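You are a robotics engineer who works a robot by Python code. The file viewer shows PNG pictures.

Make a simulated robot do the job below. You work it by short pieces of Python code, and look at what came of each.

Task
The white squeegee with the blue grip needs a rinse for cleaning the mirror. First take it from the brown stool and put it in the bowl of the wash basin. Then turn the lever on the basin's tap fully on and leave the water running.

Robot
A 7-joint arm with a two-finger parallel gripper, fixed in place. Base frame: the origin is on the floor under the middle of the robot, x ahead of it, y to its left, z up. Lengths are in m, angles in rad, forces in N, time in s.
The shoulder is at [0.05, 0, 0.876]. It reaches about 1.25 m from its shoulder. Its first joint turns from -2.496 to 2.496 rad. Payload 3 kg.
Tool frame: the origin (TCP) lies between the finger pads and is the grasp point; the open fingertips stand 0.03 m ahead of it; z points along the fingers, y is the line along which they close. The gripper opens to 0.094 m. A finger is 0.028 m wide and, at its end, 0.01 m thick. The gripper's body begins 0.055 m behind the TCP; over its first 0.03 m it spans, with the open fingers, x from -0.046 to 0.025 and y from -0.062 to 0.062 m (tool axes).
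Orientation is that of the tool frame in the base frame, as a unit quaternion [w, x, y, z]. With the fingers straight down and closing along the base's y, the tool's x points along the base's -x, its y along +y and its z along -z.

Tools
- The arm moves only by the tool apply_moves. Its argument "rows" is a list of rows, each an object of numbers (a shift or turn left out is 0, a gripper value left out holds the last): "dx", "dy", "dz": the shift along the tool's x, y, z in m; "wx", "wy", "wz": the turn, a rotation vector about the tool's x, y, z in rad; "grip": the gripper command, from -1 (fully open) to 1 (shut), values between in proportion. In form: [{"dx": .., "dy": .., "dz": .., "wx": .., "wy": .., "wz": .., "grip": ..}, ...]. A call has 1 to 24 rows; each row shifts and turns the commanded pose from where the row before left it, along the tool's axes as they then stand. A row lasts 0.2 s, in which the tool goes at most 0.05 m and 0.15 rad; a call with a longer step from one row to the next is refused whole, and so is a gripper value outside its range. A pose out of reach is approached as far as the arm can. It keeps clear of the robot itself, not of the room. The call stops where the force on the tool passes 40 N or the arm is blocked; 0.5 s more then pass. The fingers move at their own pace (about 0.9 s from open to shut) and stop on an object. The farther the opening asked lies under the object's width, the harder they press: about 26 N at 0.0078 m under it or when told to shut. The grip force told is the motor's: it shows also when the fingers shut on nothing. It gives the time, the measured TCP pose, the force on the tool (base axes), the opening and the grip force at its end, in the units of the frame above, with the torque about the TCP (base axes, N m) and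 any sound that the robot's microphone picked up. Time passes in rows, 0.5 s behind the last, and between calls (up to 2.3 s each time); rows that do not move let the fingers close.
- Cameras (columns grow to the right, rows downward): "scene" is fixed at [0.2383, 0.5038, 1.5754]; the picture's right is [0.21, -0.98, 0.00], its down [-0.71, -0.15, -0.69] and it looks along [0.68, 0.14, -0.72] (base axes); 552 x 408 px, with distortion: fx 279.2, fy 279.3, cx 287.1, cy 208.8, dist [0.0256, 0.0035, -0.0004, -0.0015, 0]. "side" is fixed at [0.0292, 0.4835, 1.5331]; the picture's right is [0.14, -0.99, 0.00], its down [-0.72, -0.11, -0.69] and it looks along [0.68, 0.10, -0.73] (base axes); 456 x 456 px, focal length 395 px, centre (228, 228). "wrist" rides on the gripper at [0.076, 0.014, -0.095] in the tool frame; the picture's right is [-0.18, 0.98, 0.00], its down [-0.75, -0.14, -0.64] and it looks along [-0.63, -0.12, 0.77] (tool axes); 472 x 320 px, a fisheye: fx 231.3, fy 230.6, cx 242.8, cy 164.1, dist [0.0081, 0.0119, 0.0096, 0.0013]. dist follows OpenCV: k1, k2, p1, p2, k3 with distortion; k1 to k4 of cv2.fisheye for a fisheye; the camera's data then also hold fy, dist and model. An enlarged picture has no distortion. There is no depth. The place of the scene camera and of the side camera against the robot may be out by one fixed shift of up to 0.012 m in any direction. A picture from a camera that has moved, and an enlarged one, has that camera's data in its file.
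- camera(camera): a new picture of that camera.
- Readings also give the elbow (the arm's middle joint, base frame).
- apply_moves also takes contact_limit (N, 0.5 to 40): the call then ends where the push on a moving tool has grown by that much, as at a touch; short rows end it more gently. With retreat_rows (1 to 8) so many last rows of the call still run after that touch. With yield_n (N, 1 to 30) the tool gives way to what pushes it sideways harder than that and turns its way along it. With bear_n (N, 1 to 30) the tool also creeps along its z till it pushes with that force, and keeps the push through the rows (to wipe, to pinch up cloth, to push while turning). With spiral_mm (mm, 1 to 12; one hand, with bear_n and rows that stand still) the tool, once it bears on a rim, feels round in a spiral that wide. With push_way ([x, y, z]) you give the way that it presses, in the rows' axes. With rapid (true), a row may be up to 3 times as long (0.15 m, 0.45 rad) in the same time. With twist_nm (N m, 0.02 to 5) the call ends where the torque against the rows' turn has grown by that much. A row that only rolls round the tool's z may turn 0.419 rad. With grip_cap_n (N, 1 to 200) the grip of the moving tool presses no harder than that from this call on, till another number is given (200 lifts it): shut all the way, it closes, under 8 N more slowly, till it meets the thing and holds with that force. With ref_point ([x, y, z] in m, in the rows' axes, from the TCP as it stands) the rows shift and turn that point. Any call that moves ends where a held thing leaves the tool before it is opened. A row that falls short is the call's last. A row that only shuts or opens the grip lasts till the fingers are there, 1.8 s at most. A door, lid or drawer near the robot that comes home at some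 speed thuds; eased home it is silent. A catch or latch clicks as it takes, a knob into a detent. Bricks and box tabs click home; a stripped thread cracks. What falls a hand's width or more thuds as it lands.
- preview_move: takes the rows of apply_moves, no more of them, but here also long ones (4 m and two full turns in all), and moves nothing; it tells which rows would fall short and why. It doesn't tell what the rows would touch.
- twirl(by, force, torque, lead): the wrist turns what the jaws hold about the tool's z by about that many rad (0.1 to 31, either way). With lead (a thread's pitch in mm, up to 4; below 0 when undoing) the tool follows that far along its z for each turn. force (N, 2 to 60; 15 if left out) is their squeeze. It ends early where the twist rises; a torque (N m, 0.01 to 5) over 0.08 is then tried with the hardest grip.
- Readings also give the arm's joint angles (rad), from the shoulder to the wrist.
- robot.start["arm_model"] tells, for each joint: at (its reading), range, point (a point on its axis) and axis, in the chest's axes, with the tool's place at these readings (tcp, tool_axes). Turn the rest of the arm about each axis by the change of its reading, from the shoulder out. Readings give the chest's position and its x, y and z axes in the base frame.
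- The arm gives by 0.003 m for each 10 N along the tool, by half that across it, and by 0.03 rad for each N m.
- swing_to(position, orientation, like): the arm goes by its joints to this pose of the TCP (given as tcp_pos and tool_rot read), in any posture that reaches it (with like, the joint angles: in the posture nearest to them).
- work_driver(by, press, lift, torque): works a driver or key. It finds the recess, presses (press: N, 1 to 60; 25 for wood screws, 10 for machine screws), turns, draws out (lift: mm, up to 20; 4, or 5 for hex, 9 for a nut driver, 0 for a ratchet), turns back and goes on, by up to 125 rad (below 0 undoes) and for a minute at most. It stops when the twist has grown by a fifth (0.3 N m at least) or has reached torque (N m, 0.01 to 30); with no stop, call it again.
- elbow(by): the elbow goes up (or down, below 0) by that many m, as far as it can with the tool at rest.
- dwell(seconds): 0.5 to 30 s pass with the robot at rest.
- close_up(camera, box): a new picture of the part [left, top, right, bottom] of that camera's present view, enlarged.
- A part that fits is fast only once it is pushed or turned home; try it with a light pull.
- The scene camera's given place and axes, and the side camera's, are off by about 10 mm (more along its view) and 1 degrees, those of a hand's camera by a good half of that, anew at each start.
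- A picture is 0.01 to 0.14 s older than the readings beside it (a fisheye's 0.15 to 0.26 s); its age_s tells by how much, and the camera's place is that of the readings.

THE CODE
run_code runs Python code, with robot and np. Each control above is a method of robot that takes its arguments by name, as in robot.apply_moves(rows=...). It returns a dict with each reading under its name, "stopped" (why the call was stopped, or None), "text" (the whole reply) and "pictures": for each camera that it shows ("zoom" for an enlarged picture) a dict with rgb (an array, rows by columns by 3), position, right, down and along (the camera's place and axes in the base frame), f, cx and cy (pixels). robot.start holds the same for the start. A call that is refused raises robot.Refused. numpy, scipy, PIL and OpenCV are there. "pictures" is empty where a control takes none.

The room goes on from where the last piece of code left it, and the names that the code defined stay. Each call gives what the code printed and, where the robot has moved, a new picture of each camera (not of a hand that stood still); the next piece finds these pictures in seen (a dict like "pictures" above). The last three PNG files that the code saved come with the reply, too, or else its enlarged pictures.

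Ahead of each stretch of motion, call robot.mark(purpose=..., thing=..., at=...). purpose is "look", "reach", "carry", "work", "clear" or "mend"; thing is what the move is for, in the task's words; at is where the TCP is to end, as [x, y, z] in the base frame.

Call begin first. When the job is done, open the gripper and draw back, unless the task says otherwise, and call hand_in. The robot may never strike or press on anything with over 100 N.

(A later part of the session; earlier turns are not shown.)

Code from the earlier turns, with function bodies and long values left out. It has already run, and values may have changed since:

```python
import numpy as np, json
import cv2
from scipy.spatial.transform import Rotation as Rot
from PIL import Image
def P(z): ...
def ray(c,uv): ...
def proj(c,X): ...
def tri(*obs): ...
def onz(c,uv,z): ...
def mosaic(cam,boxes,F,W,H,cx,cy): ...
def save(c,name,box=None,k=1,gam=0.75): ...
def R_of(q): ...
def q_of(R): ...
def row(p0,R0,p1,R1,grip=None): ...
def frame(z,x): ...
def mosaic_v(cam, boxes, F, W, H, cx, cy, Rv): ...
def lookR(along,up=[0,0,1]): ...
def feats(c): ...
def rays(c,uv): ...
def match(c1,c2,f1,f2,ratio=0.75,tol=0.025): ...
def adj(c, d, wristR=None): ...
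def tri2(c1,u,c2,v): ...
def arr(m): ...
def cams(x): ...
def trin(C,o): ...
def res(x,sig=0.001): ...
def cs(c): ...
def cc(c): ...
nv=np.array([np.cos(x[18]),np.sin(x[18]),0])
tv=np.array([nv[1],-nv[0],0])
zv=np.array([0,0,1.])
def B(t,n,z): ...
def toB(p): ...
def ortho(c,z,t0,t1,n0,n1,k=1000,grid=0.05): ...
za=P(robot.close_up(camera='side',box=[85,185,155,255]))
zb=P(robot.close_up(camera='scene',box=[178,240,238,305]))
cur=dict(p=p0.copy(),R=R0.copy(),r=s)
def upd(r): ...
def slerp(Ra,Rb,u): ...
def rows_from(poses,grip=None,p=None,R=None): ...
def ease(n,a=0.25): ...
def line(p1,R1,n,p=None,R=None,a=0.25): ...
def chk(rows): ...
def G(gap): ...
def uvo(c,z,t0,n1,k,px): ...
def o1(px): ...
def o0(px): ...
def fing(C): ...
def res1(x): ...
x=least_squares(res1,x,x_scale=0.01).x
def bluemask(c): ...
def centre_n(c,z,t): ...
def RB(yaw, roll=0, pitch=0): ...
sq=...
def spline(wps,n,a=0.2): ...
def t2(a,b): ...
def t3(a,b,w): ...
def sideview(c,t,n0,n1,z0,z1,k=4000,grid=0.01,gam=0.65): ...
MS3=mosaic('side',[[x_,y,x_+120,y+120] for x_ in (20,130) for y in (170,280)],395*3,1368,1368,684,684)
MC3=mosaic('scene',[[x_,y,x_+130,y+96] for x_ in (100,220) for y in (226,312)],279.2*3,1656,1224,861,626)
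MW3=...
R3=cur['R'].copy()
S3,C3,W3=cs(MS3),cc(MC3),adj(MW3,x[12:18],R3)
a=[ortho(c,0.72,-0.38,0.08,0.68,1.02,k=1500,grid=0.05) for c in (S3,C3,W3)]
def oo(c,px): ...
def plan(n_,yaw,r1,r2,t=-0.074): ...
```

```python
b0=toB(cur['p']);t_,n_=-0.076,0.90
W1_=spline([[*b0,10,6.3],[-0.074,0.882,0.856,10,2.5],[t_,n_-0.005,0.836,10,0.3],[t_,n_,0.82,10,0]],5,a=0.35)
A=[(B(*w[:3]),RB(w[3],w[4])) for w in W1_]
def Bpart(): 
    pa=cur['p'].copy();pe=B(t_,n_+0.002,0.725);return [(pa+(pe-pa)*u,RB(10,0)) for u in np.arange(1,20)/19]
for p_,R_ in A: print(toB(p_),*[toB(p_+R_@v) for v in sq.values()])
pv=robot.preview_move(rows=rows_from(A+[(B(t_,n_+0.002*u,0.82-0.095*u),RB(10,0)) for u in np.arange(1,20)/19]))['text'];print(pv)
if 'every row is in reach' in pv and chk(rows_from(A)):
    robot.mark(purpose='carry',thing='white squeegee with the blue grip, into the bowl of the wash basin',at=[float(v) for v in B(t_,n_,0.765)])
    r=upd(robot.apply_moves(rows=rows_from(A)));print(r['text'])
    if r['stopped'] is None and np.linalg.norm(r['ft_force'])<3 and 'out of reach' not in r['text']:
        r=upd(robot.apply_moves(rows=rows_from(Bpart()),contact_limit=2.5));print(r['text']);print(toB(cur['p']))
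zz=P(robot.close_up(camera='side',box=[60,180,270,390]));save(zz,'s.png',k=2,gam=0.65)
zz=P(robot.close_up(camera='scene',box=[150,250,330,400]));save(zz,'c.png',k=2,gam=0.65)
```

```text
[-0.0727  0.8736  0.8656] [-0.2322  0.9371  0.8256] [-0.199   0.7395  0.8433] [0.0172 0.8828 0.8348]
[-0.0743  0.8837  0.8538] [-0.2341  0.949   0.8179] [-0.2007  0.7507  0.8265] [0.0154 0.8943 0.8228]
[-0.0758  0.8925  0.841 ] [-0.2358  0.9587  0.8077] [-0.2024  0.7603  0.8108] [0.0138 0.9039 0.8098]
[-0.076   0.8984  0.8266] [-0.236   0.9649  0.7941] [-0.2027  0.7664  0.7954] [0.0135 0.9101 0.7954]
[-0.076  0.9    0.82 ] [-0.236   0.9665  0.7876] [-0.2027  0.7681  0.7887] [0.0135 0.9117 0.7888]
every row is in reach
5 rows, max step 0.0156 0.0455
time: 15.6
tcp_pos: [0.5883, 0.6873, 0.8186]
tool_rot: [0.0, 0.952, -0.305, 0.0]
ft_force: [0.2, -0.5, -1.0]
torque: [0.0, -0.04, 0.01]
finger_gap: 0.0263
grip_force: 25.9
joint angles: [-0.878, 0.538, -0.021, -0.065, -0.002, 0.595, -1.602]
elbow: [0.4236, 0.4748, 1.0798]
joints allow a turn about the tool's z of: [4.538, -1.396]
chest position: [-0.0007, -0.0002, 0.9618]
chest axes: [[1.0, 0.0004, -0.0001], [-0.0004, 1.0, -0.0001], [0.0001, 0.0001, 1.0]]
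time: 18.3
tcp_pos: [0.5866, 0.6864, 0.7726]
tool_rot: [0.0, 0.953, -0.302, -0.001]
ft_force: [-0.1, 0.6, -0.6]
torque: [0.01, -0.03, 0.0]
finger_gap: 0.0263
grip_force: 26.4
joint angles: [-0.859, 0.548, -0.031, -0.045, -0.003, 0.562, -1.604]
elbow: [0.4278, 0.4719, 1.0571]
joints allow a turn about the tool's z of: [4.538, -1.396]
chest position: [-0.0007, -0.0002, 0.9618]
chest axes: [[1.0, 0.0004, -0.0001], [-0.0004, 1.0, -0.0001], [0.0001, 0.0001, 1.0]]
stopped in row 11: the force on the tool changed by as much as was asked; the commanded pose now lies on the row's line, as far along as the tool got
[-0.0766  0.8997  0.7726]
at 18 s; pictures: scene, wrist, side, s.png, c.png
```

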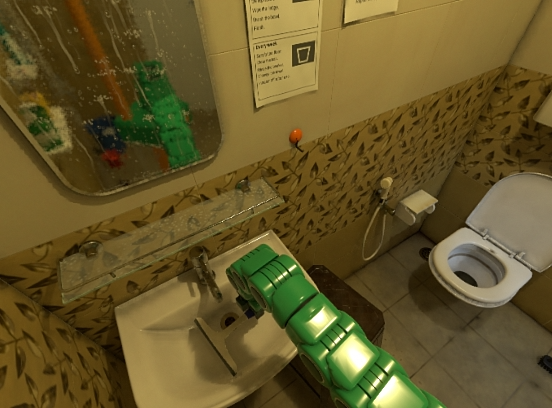

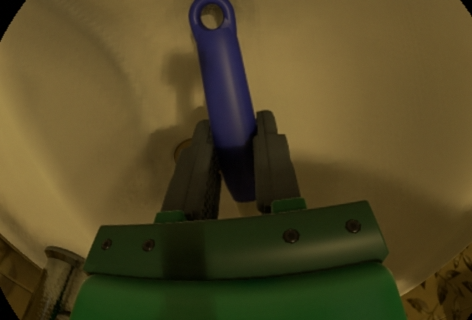

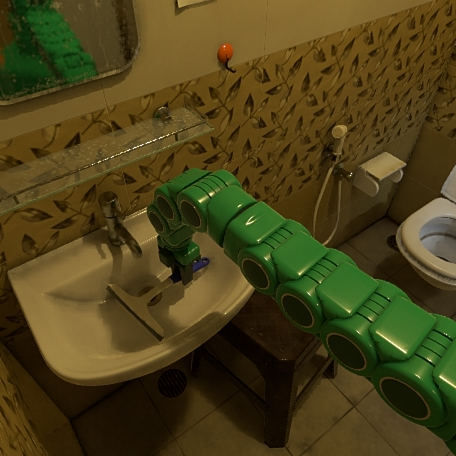

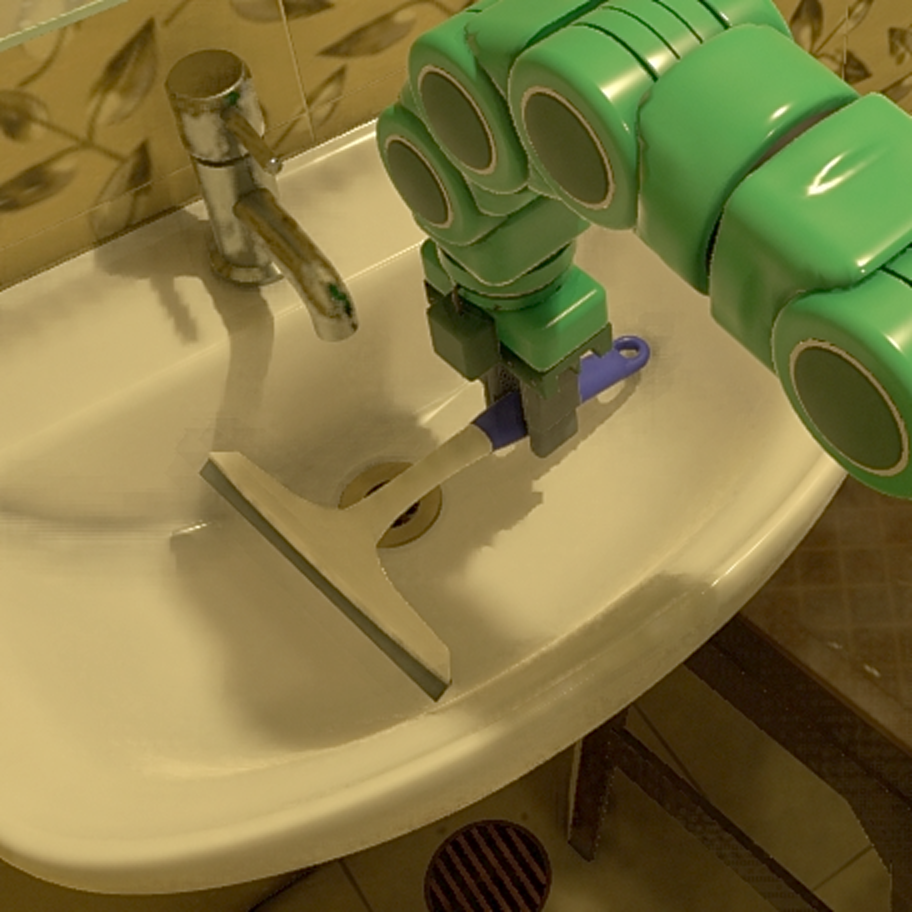

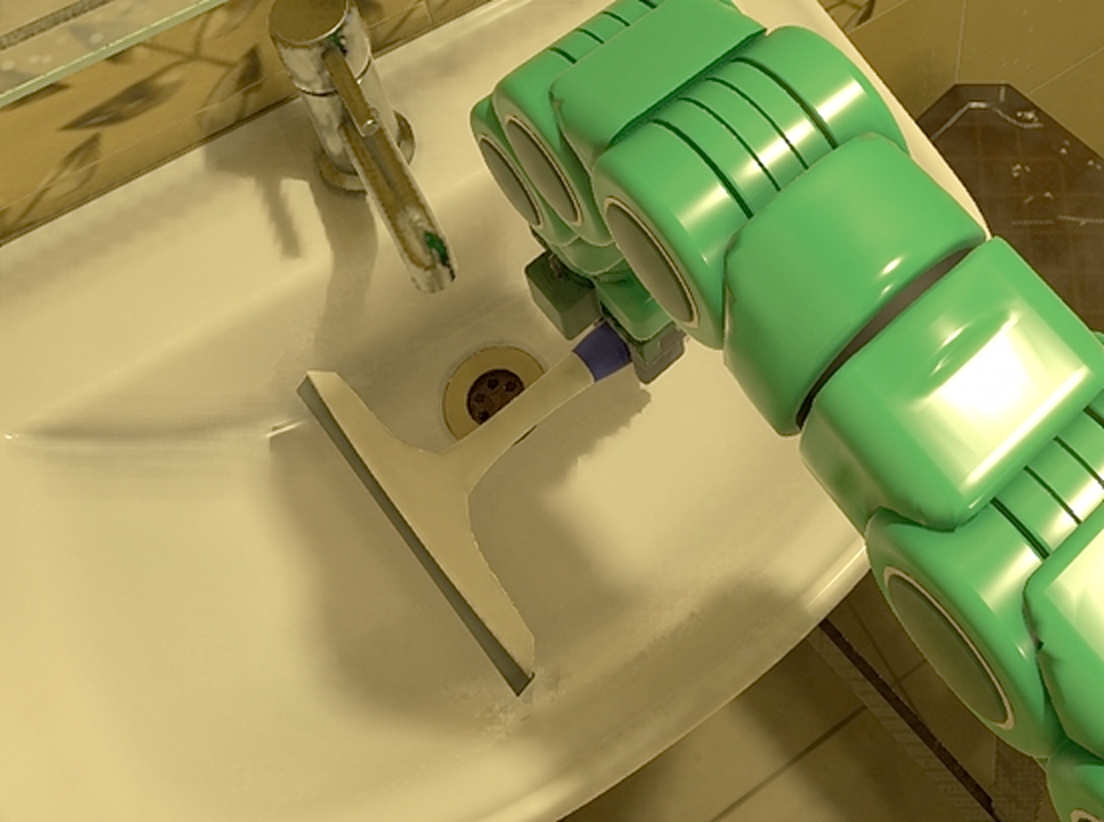

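```python
zs=cs(P(robot.close_up(camera='side',box=[60,180,270,390])));zc=cc(P(robot.close_up(camera='scene',box=[150,250,330,400])))
def t4(a,b):
    X_,e=tri((zs,(a[0]/2,a[1]/2)),(zc,(b[0]/2,b[1]/2)));return toB(X_),e
print('A',t4((200,472),(297,389)),'B',t4((436,701),(519,696)))
print('hole',toB(tri((zs,(630/2,350/2)),(adj(seen['wrist'],x[12:18],cur['R']),(212,15)))[0]))
def RT(tilt,yaw=0,spin=0):
    # fingers toward the wall, tilted down by tilt deg; tool x to the right
    a=np.radians(tilt);y=np.radians(yaw)
    f=B(-np.sin(y),np.cos(y),0);return frame(f*np.cos(a)-zv*np.sin(a),B(np.cos(y),np.sin(y),0))@Rot.from_rotvec([0,0,np.radians(spin)]).as_matrix()
print(toB(RT(90)[:,1]),toB(RB(0)[:,1]),toB(RT(0)[:,1]))
for tilt in (30,20,10,0,-10):
    rows=rows_from([(B(-0.076,0.87,0.88),RB(10,-10)),(B(-0.12,0.86,0.93),RT(45)),(B(-0.157,0.90,0.93),RT(tilt)),(B(-0.157,0.96,0.92),RT(tilt)),(B(-0.157,0.985,0.97),RT(tilt))])
    print(tilt,robot.preview_move(rows=rows)['text'][:250])
```

```text
A (array([-0.24  ,  0.9684,  0.7531]), [0.0003, 0.0003]) B (array([-0.2041,  0.7718,  0.7595]), [0.0001, 0.0001])
hole [-0.0007  0.9113  0.7411]
[-0. -1. -0.] [-0. -1.  0.] [ 0.  0. -1.]
30 every row is in reach
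20 every row is in reach
10 every row is in reach
0 every row is in reach
-10 every row is in reach
at 18 s; pictures: scene, wrist, side, 164_zoom.png, 165_zoom.png
```

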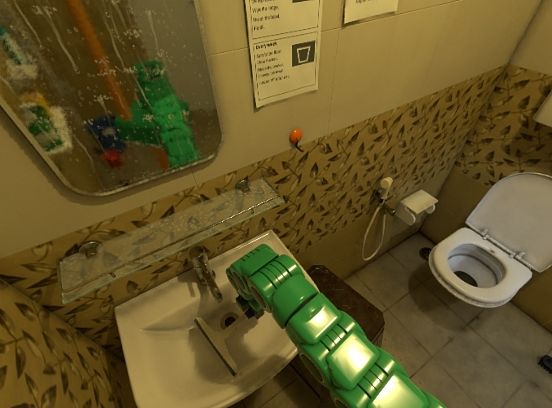

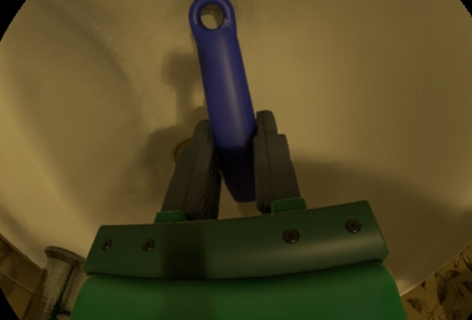

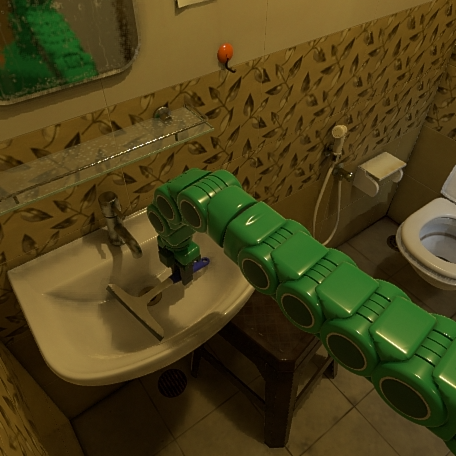

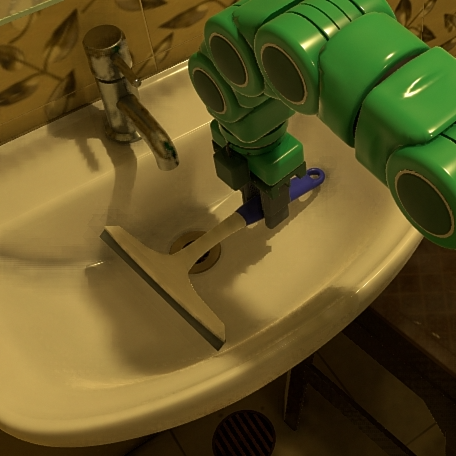

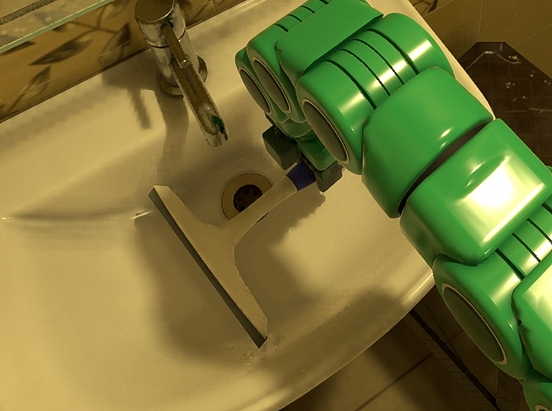

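```python
Z=lambda g: dict(dx=0.,dy=0.,dz=0.,wx=0.,wy=0.,wz=0.,grip=float(g))
b0=toB(cur['p'])
W=spline([[*b0,10,0],[-0.076,0.898,0.805,10,-1],[-0.076,0.888,0.84,9,-8]],5,a=0.4)
poses=[(B(*w[:3]),RB(w[3],w[4])) for w in W]
rows=[Z(G(0.032)),Z(G(0.032)),Z(G(0.054))]+rows_from(poses)
pv=robot.preview_move(rows=rows)['text'];print(pv)
if 'every row is in reach' in pv and chk(rows):
    robot.mark(purpose='clear',thing='white squeegee with the blue grip',at=[float(v) for v in poses[-1][0]])
    r=upd(robot.apply_moves(rows=rows));print(r['text'])
zz=P(robot.close_up(camera='side',box=[60,180,270,390]));save(zz,'s.png',k=2,gam=0.65)
zz=P(robot.close_up(camera='scene',box=[150,250,330,400]));save(zz,'c.png',k=2,gam=0.65)
```

```text
every row is in reach
8 rows, max step 0.0191 0.0651
time: 20.6
tcp_pos: [0.5797, 0.678, 0.841]
tool_rot: [-0.063, 0.948, -0.312, 0.024]
ft_force: [0.7, 0.0, -0.3]
torque: [0.02, -0.03, -0.02]
finger_gap: 0.0536
grip_force: 0.0
joint angles: [-0.831, 0.426, -0.052, 0.115, 0.026, 0.422, -1.576]
elbow: [0.4075, 0.4499, 1.1746]
joints allow a turn about the tool's z of: [4.712, -1.571]
chest position: [-0.0007, -0.0002, 0.9618]
chest axes: [[1.0, 0.0004, -0.0001], [-0.0004, 1.0, -0.0001], [0.0001, 0.0001, 1.0]]
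at 21 s; pictures: scene, wrist, side, s.png, c.png
```

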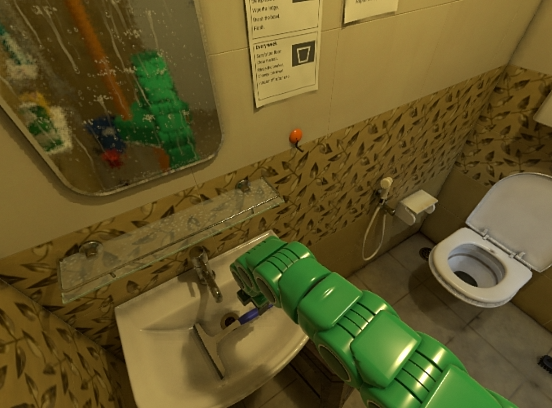

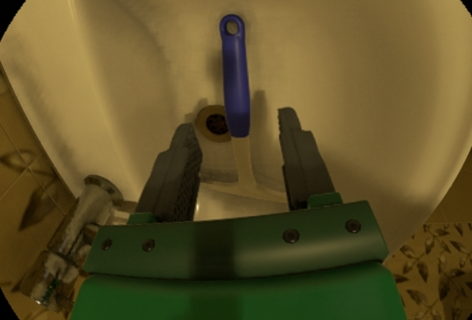

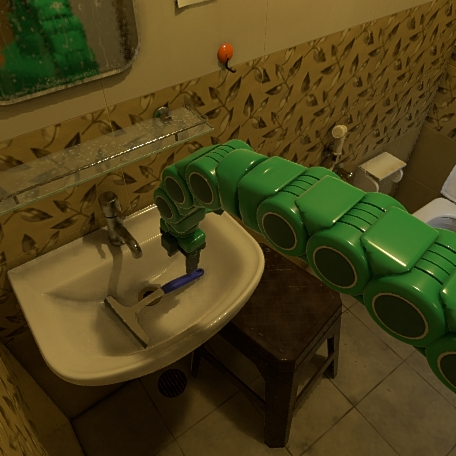

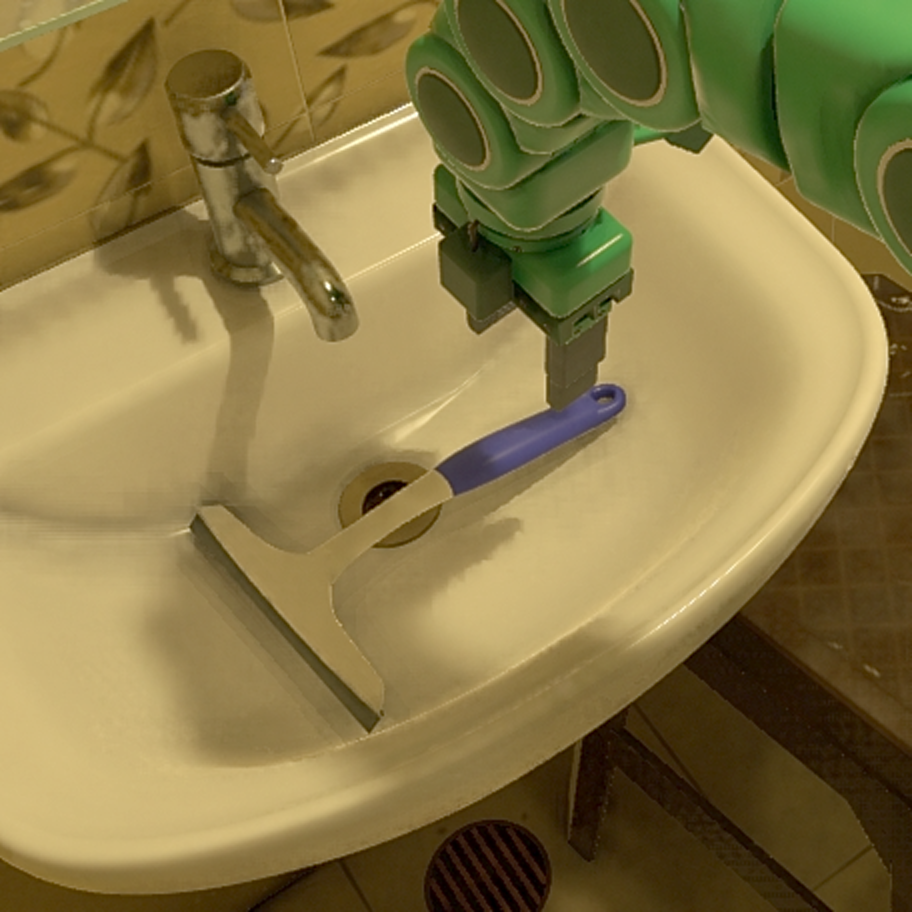

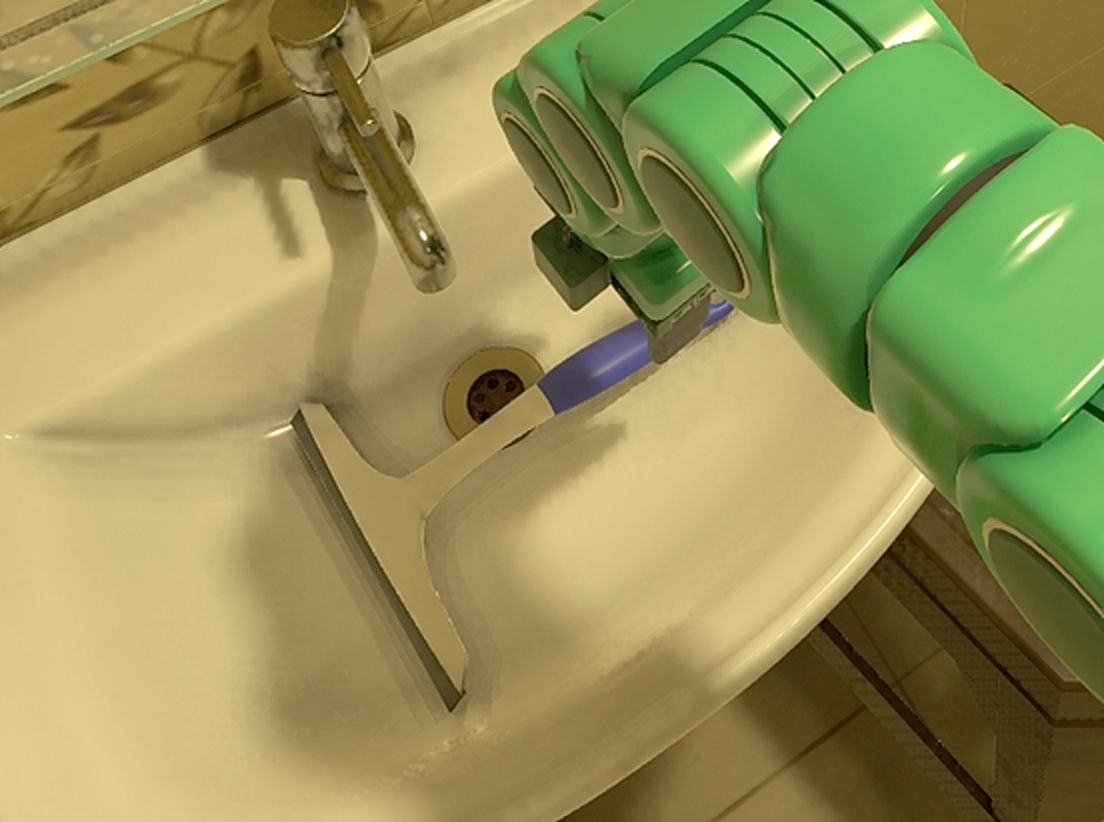

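```python
b0=toB(cur['p'])
wp=np.array([[*b0,82,9],[-0.085,0.874,0.885,62,6],[-0.12,0.868,0.92,38,3],[-0.152,0.885,0.926,18,0],[-0.157,0.915,0.919,12,0]])
W=spline(wp,16,a=0.25)
poses=[(B(*w[:3]),RT(w[3],w[4])) for w in W]
for p_,R_ in poses[1::2]: print(toB(p_),'tip',toB(p_+R_@[0,0,0.03]),'body low',toB(p_+R_@[0,0.062,-0.055]),'body up',toB(p_+R_@[0,-0.062,-0.055]))
rows=rows_from(poses,grip=[None,None]+[G(0.001)]*14)
pv=robot.preview_move(rows=rows)['text'];print(pv)
if 'every row is in reach' in pv and chk(rows):
    robot.mark(purpose='reach',thing="lever on the basin's tap",at=[float(v) for v in poses[-1][0]])
    r=upd(robot.apply_moves(rows=rows));print(r['text'],toB(cur['p']))
def wview(name='w.png',F=900,tgt=B(-0.157,1.0,0.92),boxes=None):
    cw=robot.camera(camera='wrist')['pictures']['wrist'];u,v=proj(cw,tgt)[0]
    bxs=boxes or [[np.clip(u+a-50,0,372),np.clip(v+b-50,0,220),np.clip(u+a-50,0,372)+100,np.clip(v+b-50,0,220)+100] for a in(-70,0,70) for b in (-70,0,70)]
    M=mosaic_v('wrist',bxs,F,1000,1000,500,500,lookR(tgt-cw['position']));save(M,name,gam=0.6);return adj(M,x[12:18],cur['R'])
W4=wview()
zz=P(robot.close_up(camera='side',box=[75,175,195,295]));save(zz,'s.png',k=2,gam=0.65)
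Image.fromarray(sideview(W4,-0.157,0.89,1.10,0.83,1.0)).save('sv.png')
```

```text
[-0.076   0.8851  0.8505] tip [-0.0769  0.8912  0.8212] body low [-0.0655  0.814   0.8918] body up [-0.0832  0.9341  0.917 ]
[-0.0803  0.8777  0.8715] tip [-0.0816  0.8883  0.8435] body low [-0.0709  0.8007  0.9007] body up [-0.085   0.9156  0.9451]
[-0.09    0.8721  0.8944] tip [-0.0916  0.8884  0.8692] body low [-0.0824  0.7904  0.9066] body up [-0.0921  0.8939  0.9743]
[-0.1073  0.8688  0.9128] tip [-0.1088  0.8897  0.8913] body low [-0.1016  0.7862  0.9089] body up [-0.1078  0.8748  0.9955]
[-0.1303  0.8701  0.9226] tip [-0.1312  0.8957  0.9069] body low [-0.1276  0.7908  0.8988] body up [-0.1298  0.8559  1.0043]
[-0.1513  0.8837  0.926 ] tip [-0.1513  0.9121  0.9164] body low [-0.1513  0.8118  0.8848] body up [-0.1513  0.8514  1.0023]
[-0.1565  0.9053  0.9221] tip [-0.1565  0.9345  0.9155] body low [-0.1565  0.8379  0.8738] body up [-0.1565  0.8653  0.9947]
[-0.157  0.915  0.919] tip [-0.157   0.9443  0.9128] body low [-0.157   0.8483  0.8698] body up [-0.157   0.8741  0.9911]
every row is in reach
16 rows, max step 0.0128 0.1318
time: 24.1
tcp_pos: [0.5422, 0.7529, 0.9193]
tool_rot: [-0.582, 0.716, -0.299, 0.242]
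ft_force: [0.4, -0.2, 0.8]
torque: [-0.01, -0.02, -0.01]
finger_gap: 0.0
grip_force: 17.9
joint angles: [-0.717, 0.325, -0.389, 0.368, 0.764, -0.232, -1.616]
elbow: [0.2453, 0.4507, 1.1621]
joints allow a turn about the tool's z of: [5.061, -1.396]
chest position: [-0.0008, -0.0002, 0.9618]
chest axes: [[1.0, 0.0004, -0.0001], [-0.0004, 1.0, -0.0001], [0.0001, 0.0001, 1.0]] [-0.1551  0.9148  0.9193]
at 24 s; pictures: scene, wrist, side, w.png, s.png, sv.png
```

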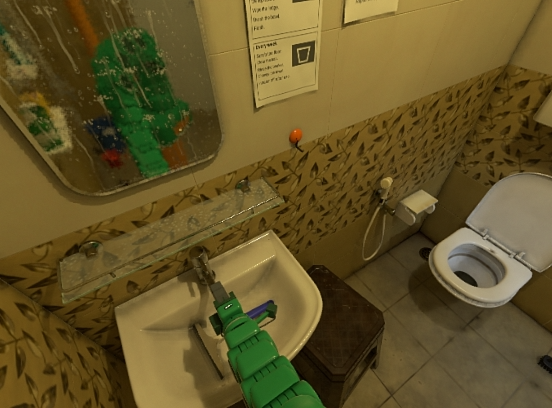

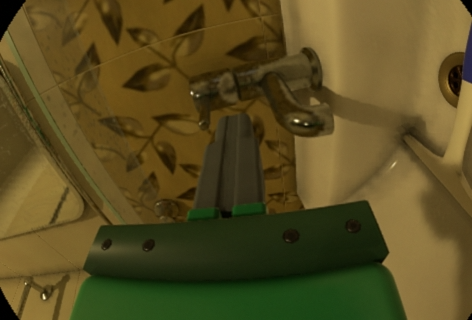

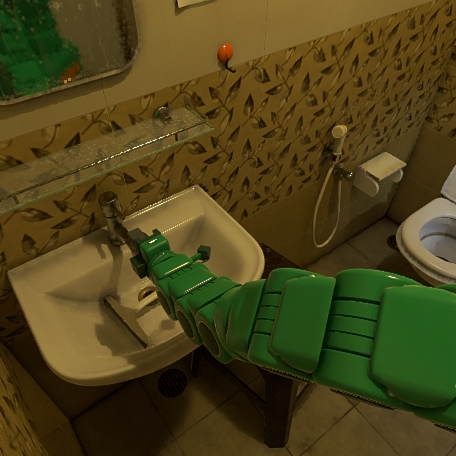

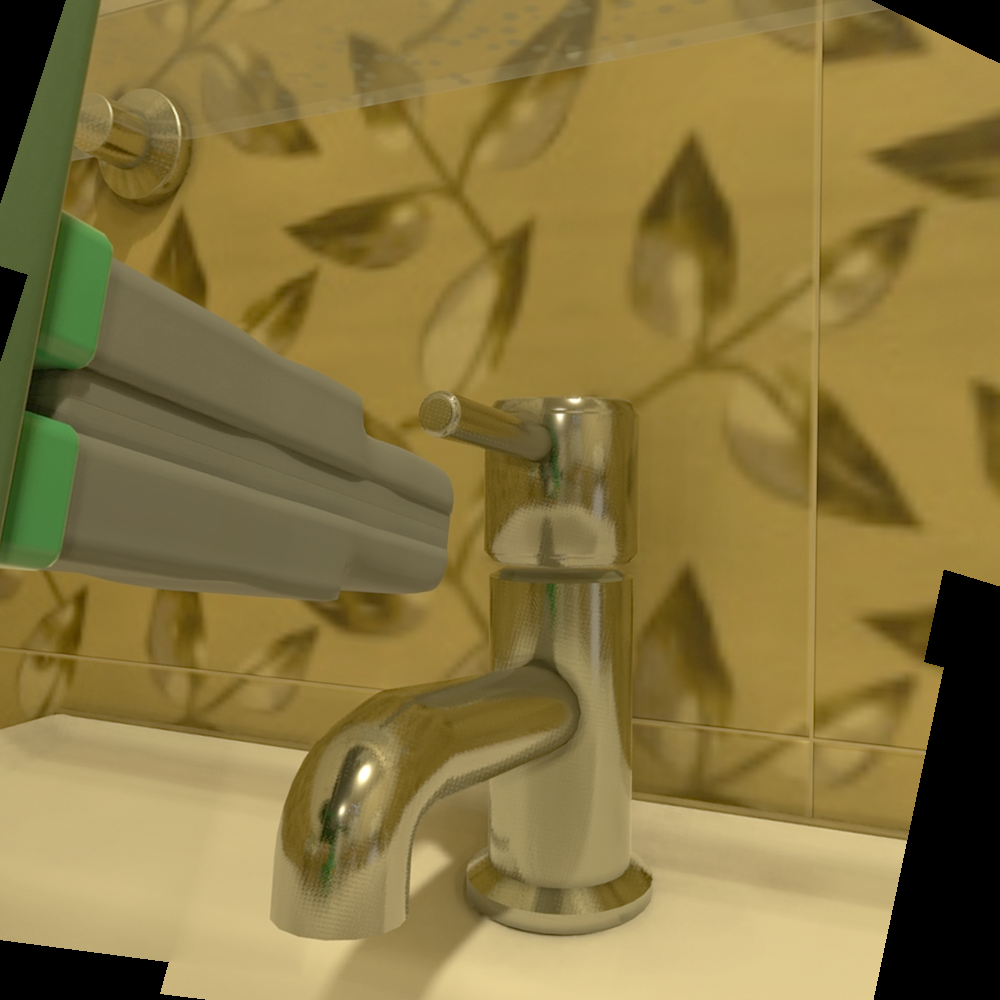

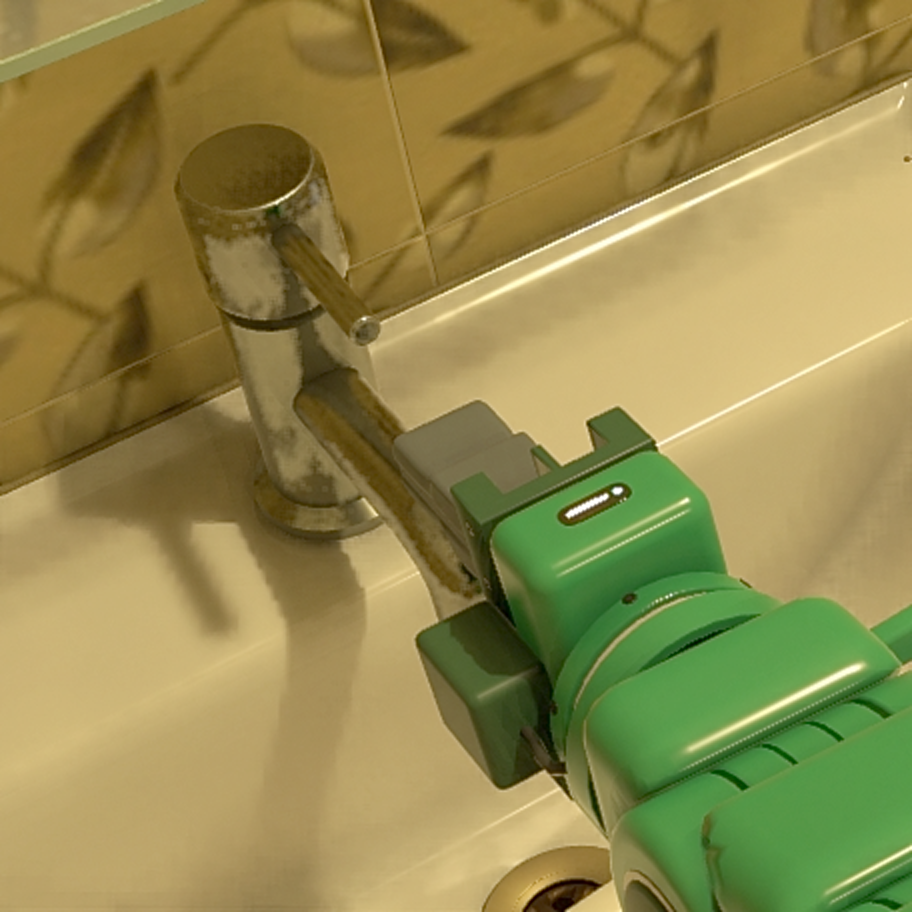

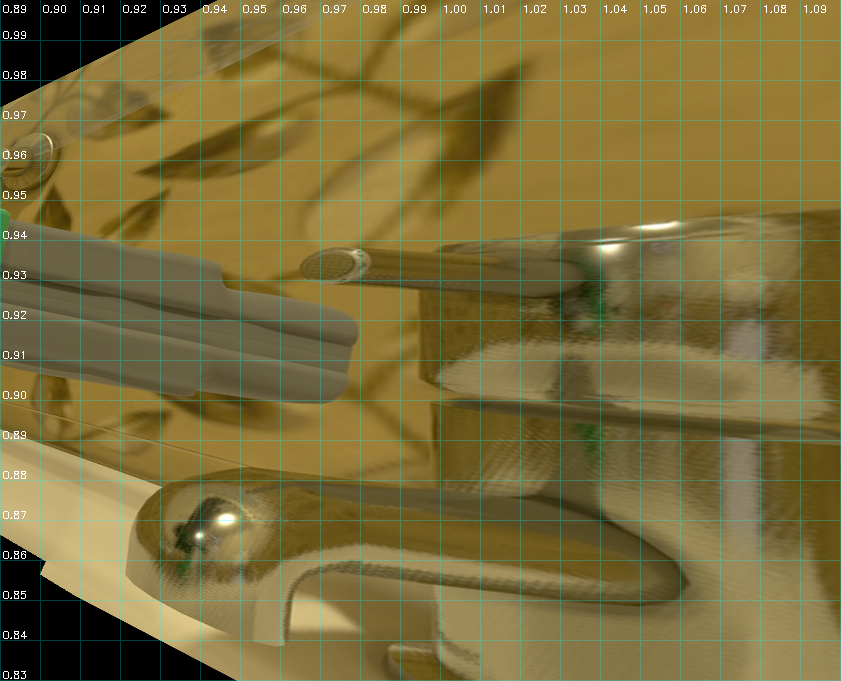

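```python
RTl=RT(12)
def tcp_for_E(n_,z,R=RTl): # E: upper edge of the closed fingertips
    return B(-0.157,n_,z)-R@np.array([0,-0.008,0.028])
b0=toB(cur['p']);bE=toB(tcp_for_E(0.989,0.921))
W=spline([[*b0],[-0.157,0.94,0.9135],[-0.157,0.956,0.9145],[*bE]],6,a=0.35)
poses=[(B(*w),RTl) for w in W]
for p_,R_ in poses: print(toB(p_),'E',toB(p_+R_@[0,-0.008,0.028]),'step',toB(p_+R_@[0,-0.014,0.01]))
piv=np.array([1.045,0.90]);e0=np.array([-0.056,0.028])
def arcE(phi):
    a=np.radians(phi);return piv+np.array([e0[0]*np.cos(a)+e0[1]*np.sin(a),-e0[0]*np.sin(a)+e0[1]*np.cos(a)])
arc=[(tcp_for_E(0.989,z),RTl) for z in (0.9227,0.9244,0.926)]+[(tcp_for_E(*arcE(ph)),RTl) for ph in np.linspace(0,32,21)]
print(toB(arc[-1][0]),arcE(32))
pv=robot.preview_move(rows=rows_from(poses+arc[::2]))['text'];print(pv)
if 'every row is in reach' in pv:
    robot.mark(purpose='reach',thing="lever on the basin's tap",at=[float(v) for v in poses[-1][0]])
    r=upd(robot.apply_moves(rows=rows_from(poses)));print(r['text'],toB(cur['p']))
    if r['stopped'] is None:
        robot.mark(purpose='work',thing="lever on the basin's tap",at=[float(v) for v in arc[-1][0]])
        r=upd(robot.apply_moves(rows=rows_from(arc),contact_limit=9));print(r['text'],toB(cur['p']))
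W5=wview()
zz=P(robot.close_up(camera='side',box=[75,175,195,295]));save(zz,'s.png',k=2,gam=0.65)
Image.fromarray(sideview(W5,-0.157,0.89,1.10,0.83,1.0)).save('sv.png')
```

```text
[-0.1556  0.9186  0.9178] E [-0.1556  0.9477  0.9198] step [-0.1556  0.9313  0.9294]
[-0.1565  0.9274  0.9151] E [-0.1565  0.9565  0.9171] step [-0.1565  0.9401  0.9267]
[-0.157   0.938   0.9135] E [-0.157   0.9671  0.9155] step [-0.157   0.9507  0.9252]
[-0.157   0.9487  0.9138] E [-0.157   0.9778  0.9158] step [-0.157   0.9614  0.9254]
[-0.157   0.9576  0.9155] E [-0.157   0.9867  0.9176] step [-0.157   0.9703  0.9272]
[-0.157   0.9599  0.919 ] E [-0.157  0.989  0.921] step [-0.157   0.9726  0.9306]
[-0.157   0.9833  0.9514] [1.0123 0.9534]
every row is in reach
time: 25.7
tcp_pos: [0.5722, 0.7868, 0.919]
tool_rot: [-0.581, 0.716, -0.3, 0.242]
ft_force: [0.7, -0.5, -0.4]
torque: [-0.03, 0.0, -0.02]
finger_gap: 0.0
grip_force: 17.5
joint angles: [-0.716, 0.361, -0.325, 0.318, 0.771, -0.213, -1.803]
elbow: [0.289, 0.4607, 1.1517]
joints allow a turn about the tool's z of: [5.236, -1.222]
chest position: [-0.0007, -0.0002, 0.9618]
chest axes: [[1.0, 0.0004, -0.0001], [-0.0004, 1.0, -0.0001], [0.0001, 0.0001, 1.0]] [-0.1582  0.9599  0.919 ]
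time: 27.7
tcp_pos: [0.5733, 0.7876, 0.9252]
tool_rot: [-0.579, 0.718, -0.302, 0.241]
ft_force: [1.3, 0.3, -4.7]
torque: [-0.01, 0.02, 0.0]
finger_gap: 0.0
grip_force: 18.6
joint angles: [-0.719, 0.356, -0.323, 0.319, 0.771, -0.206, -1.805]
elbow: [0.2879, 0.4619, 1.155]
joints allow a turn about the tool's z of: [5.236, -1.222]
chest position: [-0.0007, -0.0001, 0.9618]
chest axes: [[1.0, 0.0004, -0.0001], [-0.0004, 1.0, -0.0002], [0.0001, 0.0002, 1.0]]
stopped in row 7: the force on the tool changed by as much as was asked; the commanded pose now lies on the row's line, as far along as the tool got [-0.158   0.9613  0.9252]
at 28 s; pictures: scene, wrist, side, w.png, s.png, sv.png
```

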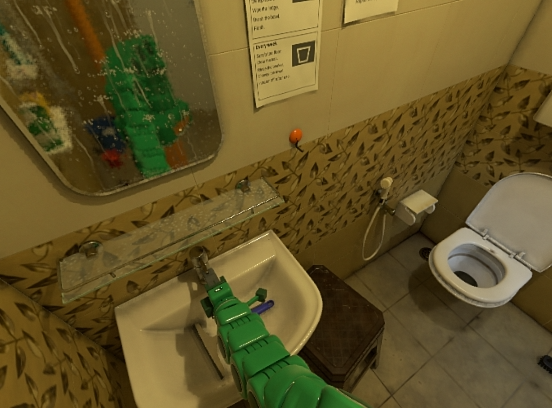

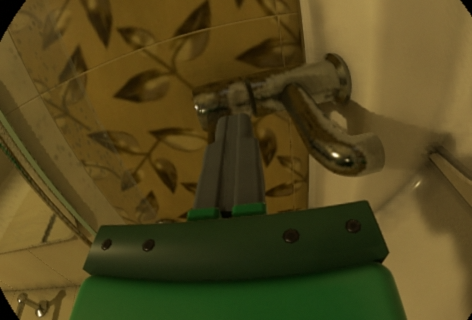

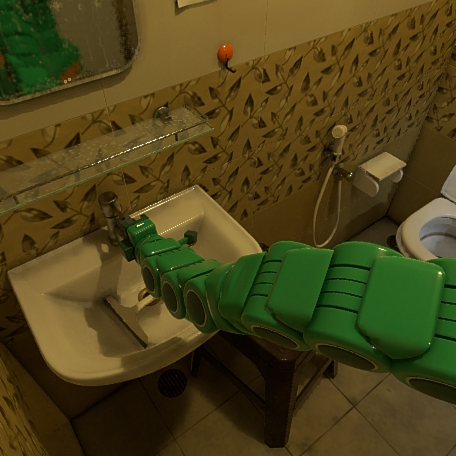

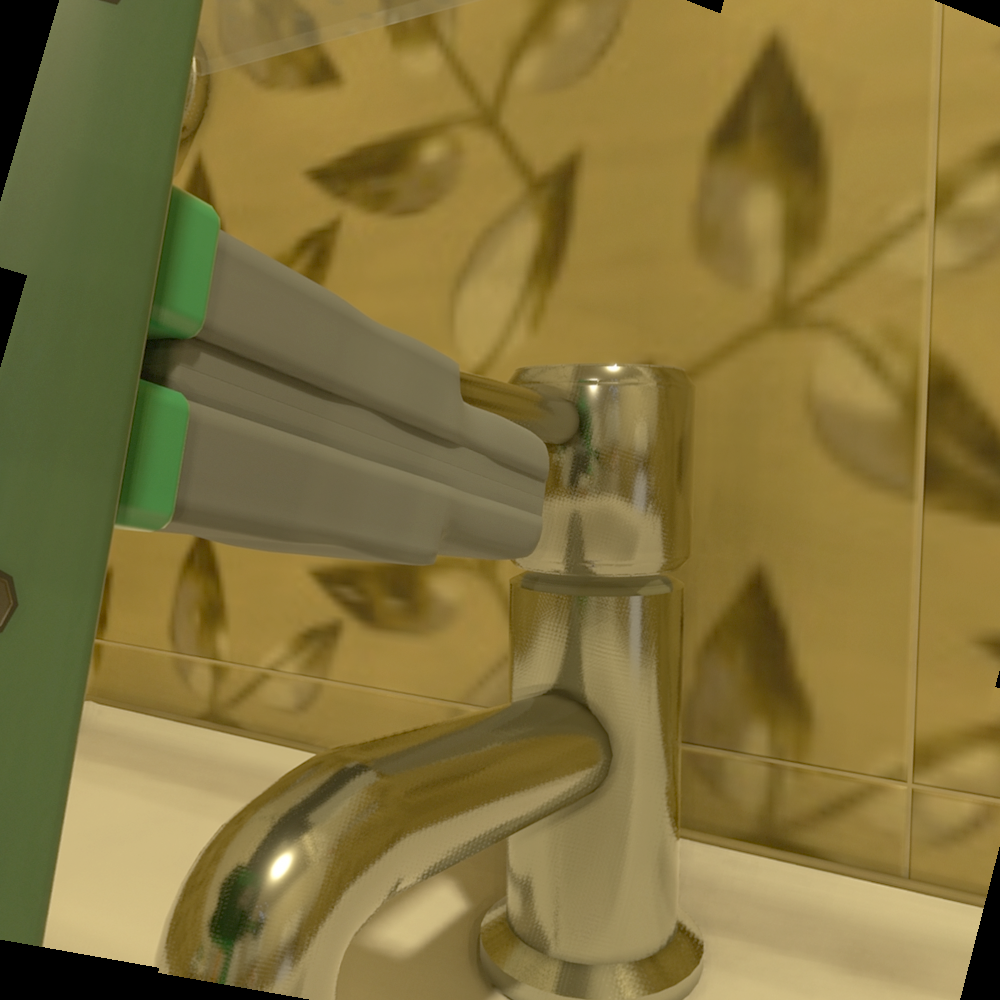

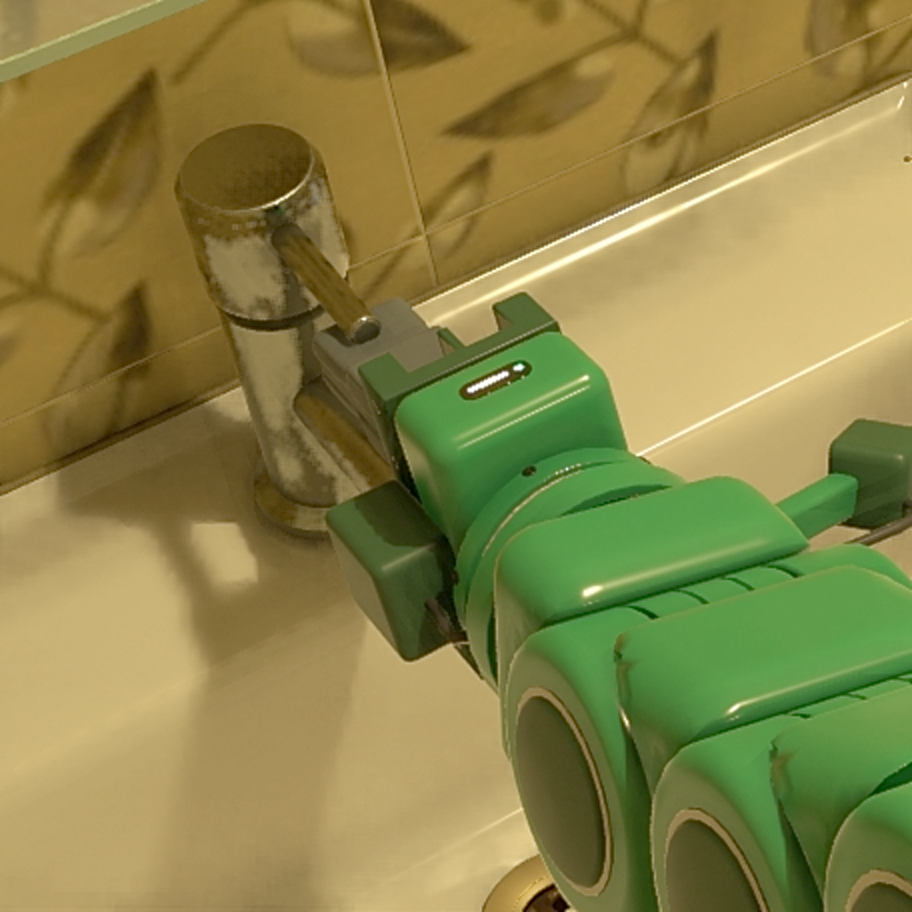

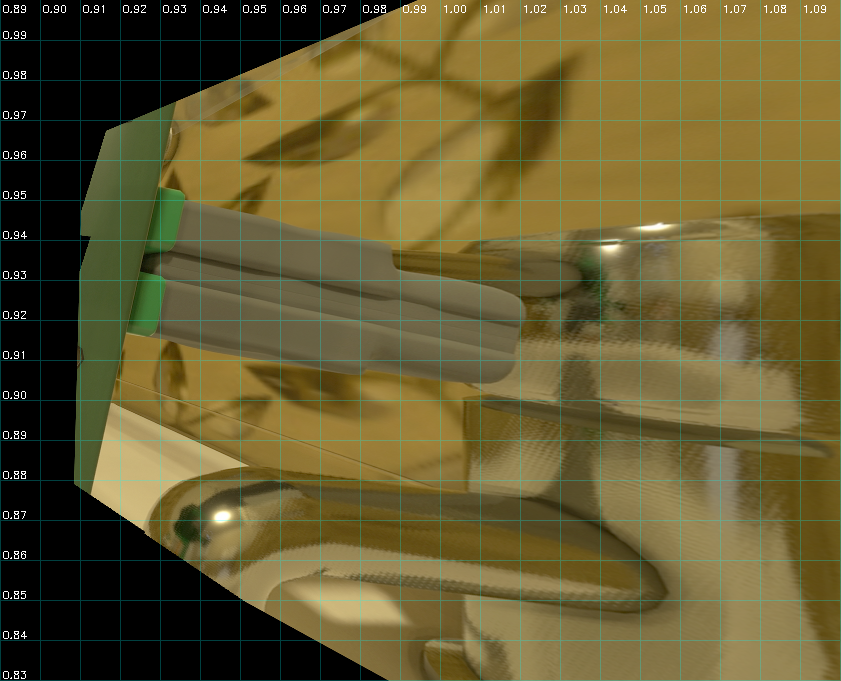

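```python
za2=P(robot.close_up(camera='side',box=[85,185,155,255]));zb2=P(robot.close_up(camera='scene',box=[178,240,238,305]))
def shift(a,b,box):
    A_=cv2.cvtColor(a['rgb'],cv2.COLOR_RGB2GRAY).astype(np.float32);B_=cv2.cvtColor(b['rgb'],cv2.COLOR_RGB2GRAY).astype(np.float32)
    T=A_[box[1]:box[3],box[0]:box[2]];M=np.array([[1,0,box[0]],[0,1,box[1]]],np.float32)
    cc_,M=cv2.findTransformECC(T,B_,M,cv2.MOTION_TRANSLATION);return round(cc_,3),M[0,2]-box[0],M[1,2]-box[1]
print('S cap',shift(za,za2,[75,30,225,125]),'pin',shift(za,za2,[190,150,240,195]))
print('C cap',shift(zb,zb2,[145,30,265,120]),'pin',shift(zb,zb2,[228,130,265,175]))
print('mm per px',1000*0.95/za['f'],1000*0.8/zb['f'])
save(np.hstack([za['rgb'],za2['rgb']]),'cmp.png',k=1.5);save(np.hstack([zb['rgb'],zb2['rgb']]),'cmp2.png',k=1.3)
```

```text
S cap (0.991, np.float32(-0.06186676), np.float32(-0.027467728)) pin (0.993, np.float32(-0.07963562), np.float32(0.09240723))
C cap (0.992, np.float32(0.01889038), np.float32(-0.09933281)) pin (0.998, np.float32(-0.046066284), np.float32(0.010726929))
mm per px 0.3692044615444406 0.45179872366860563
at 28 s; pictures: cmp.png, cmp2.png
```

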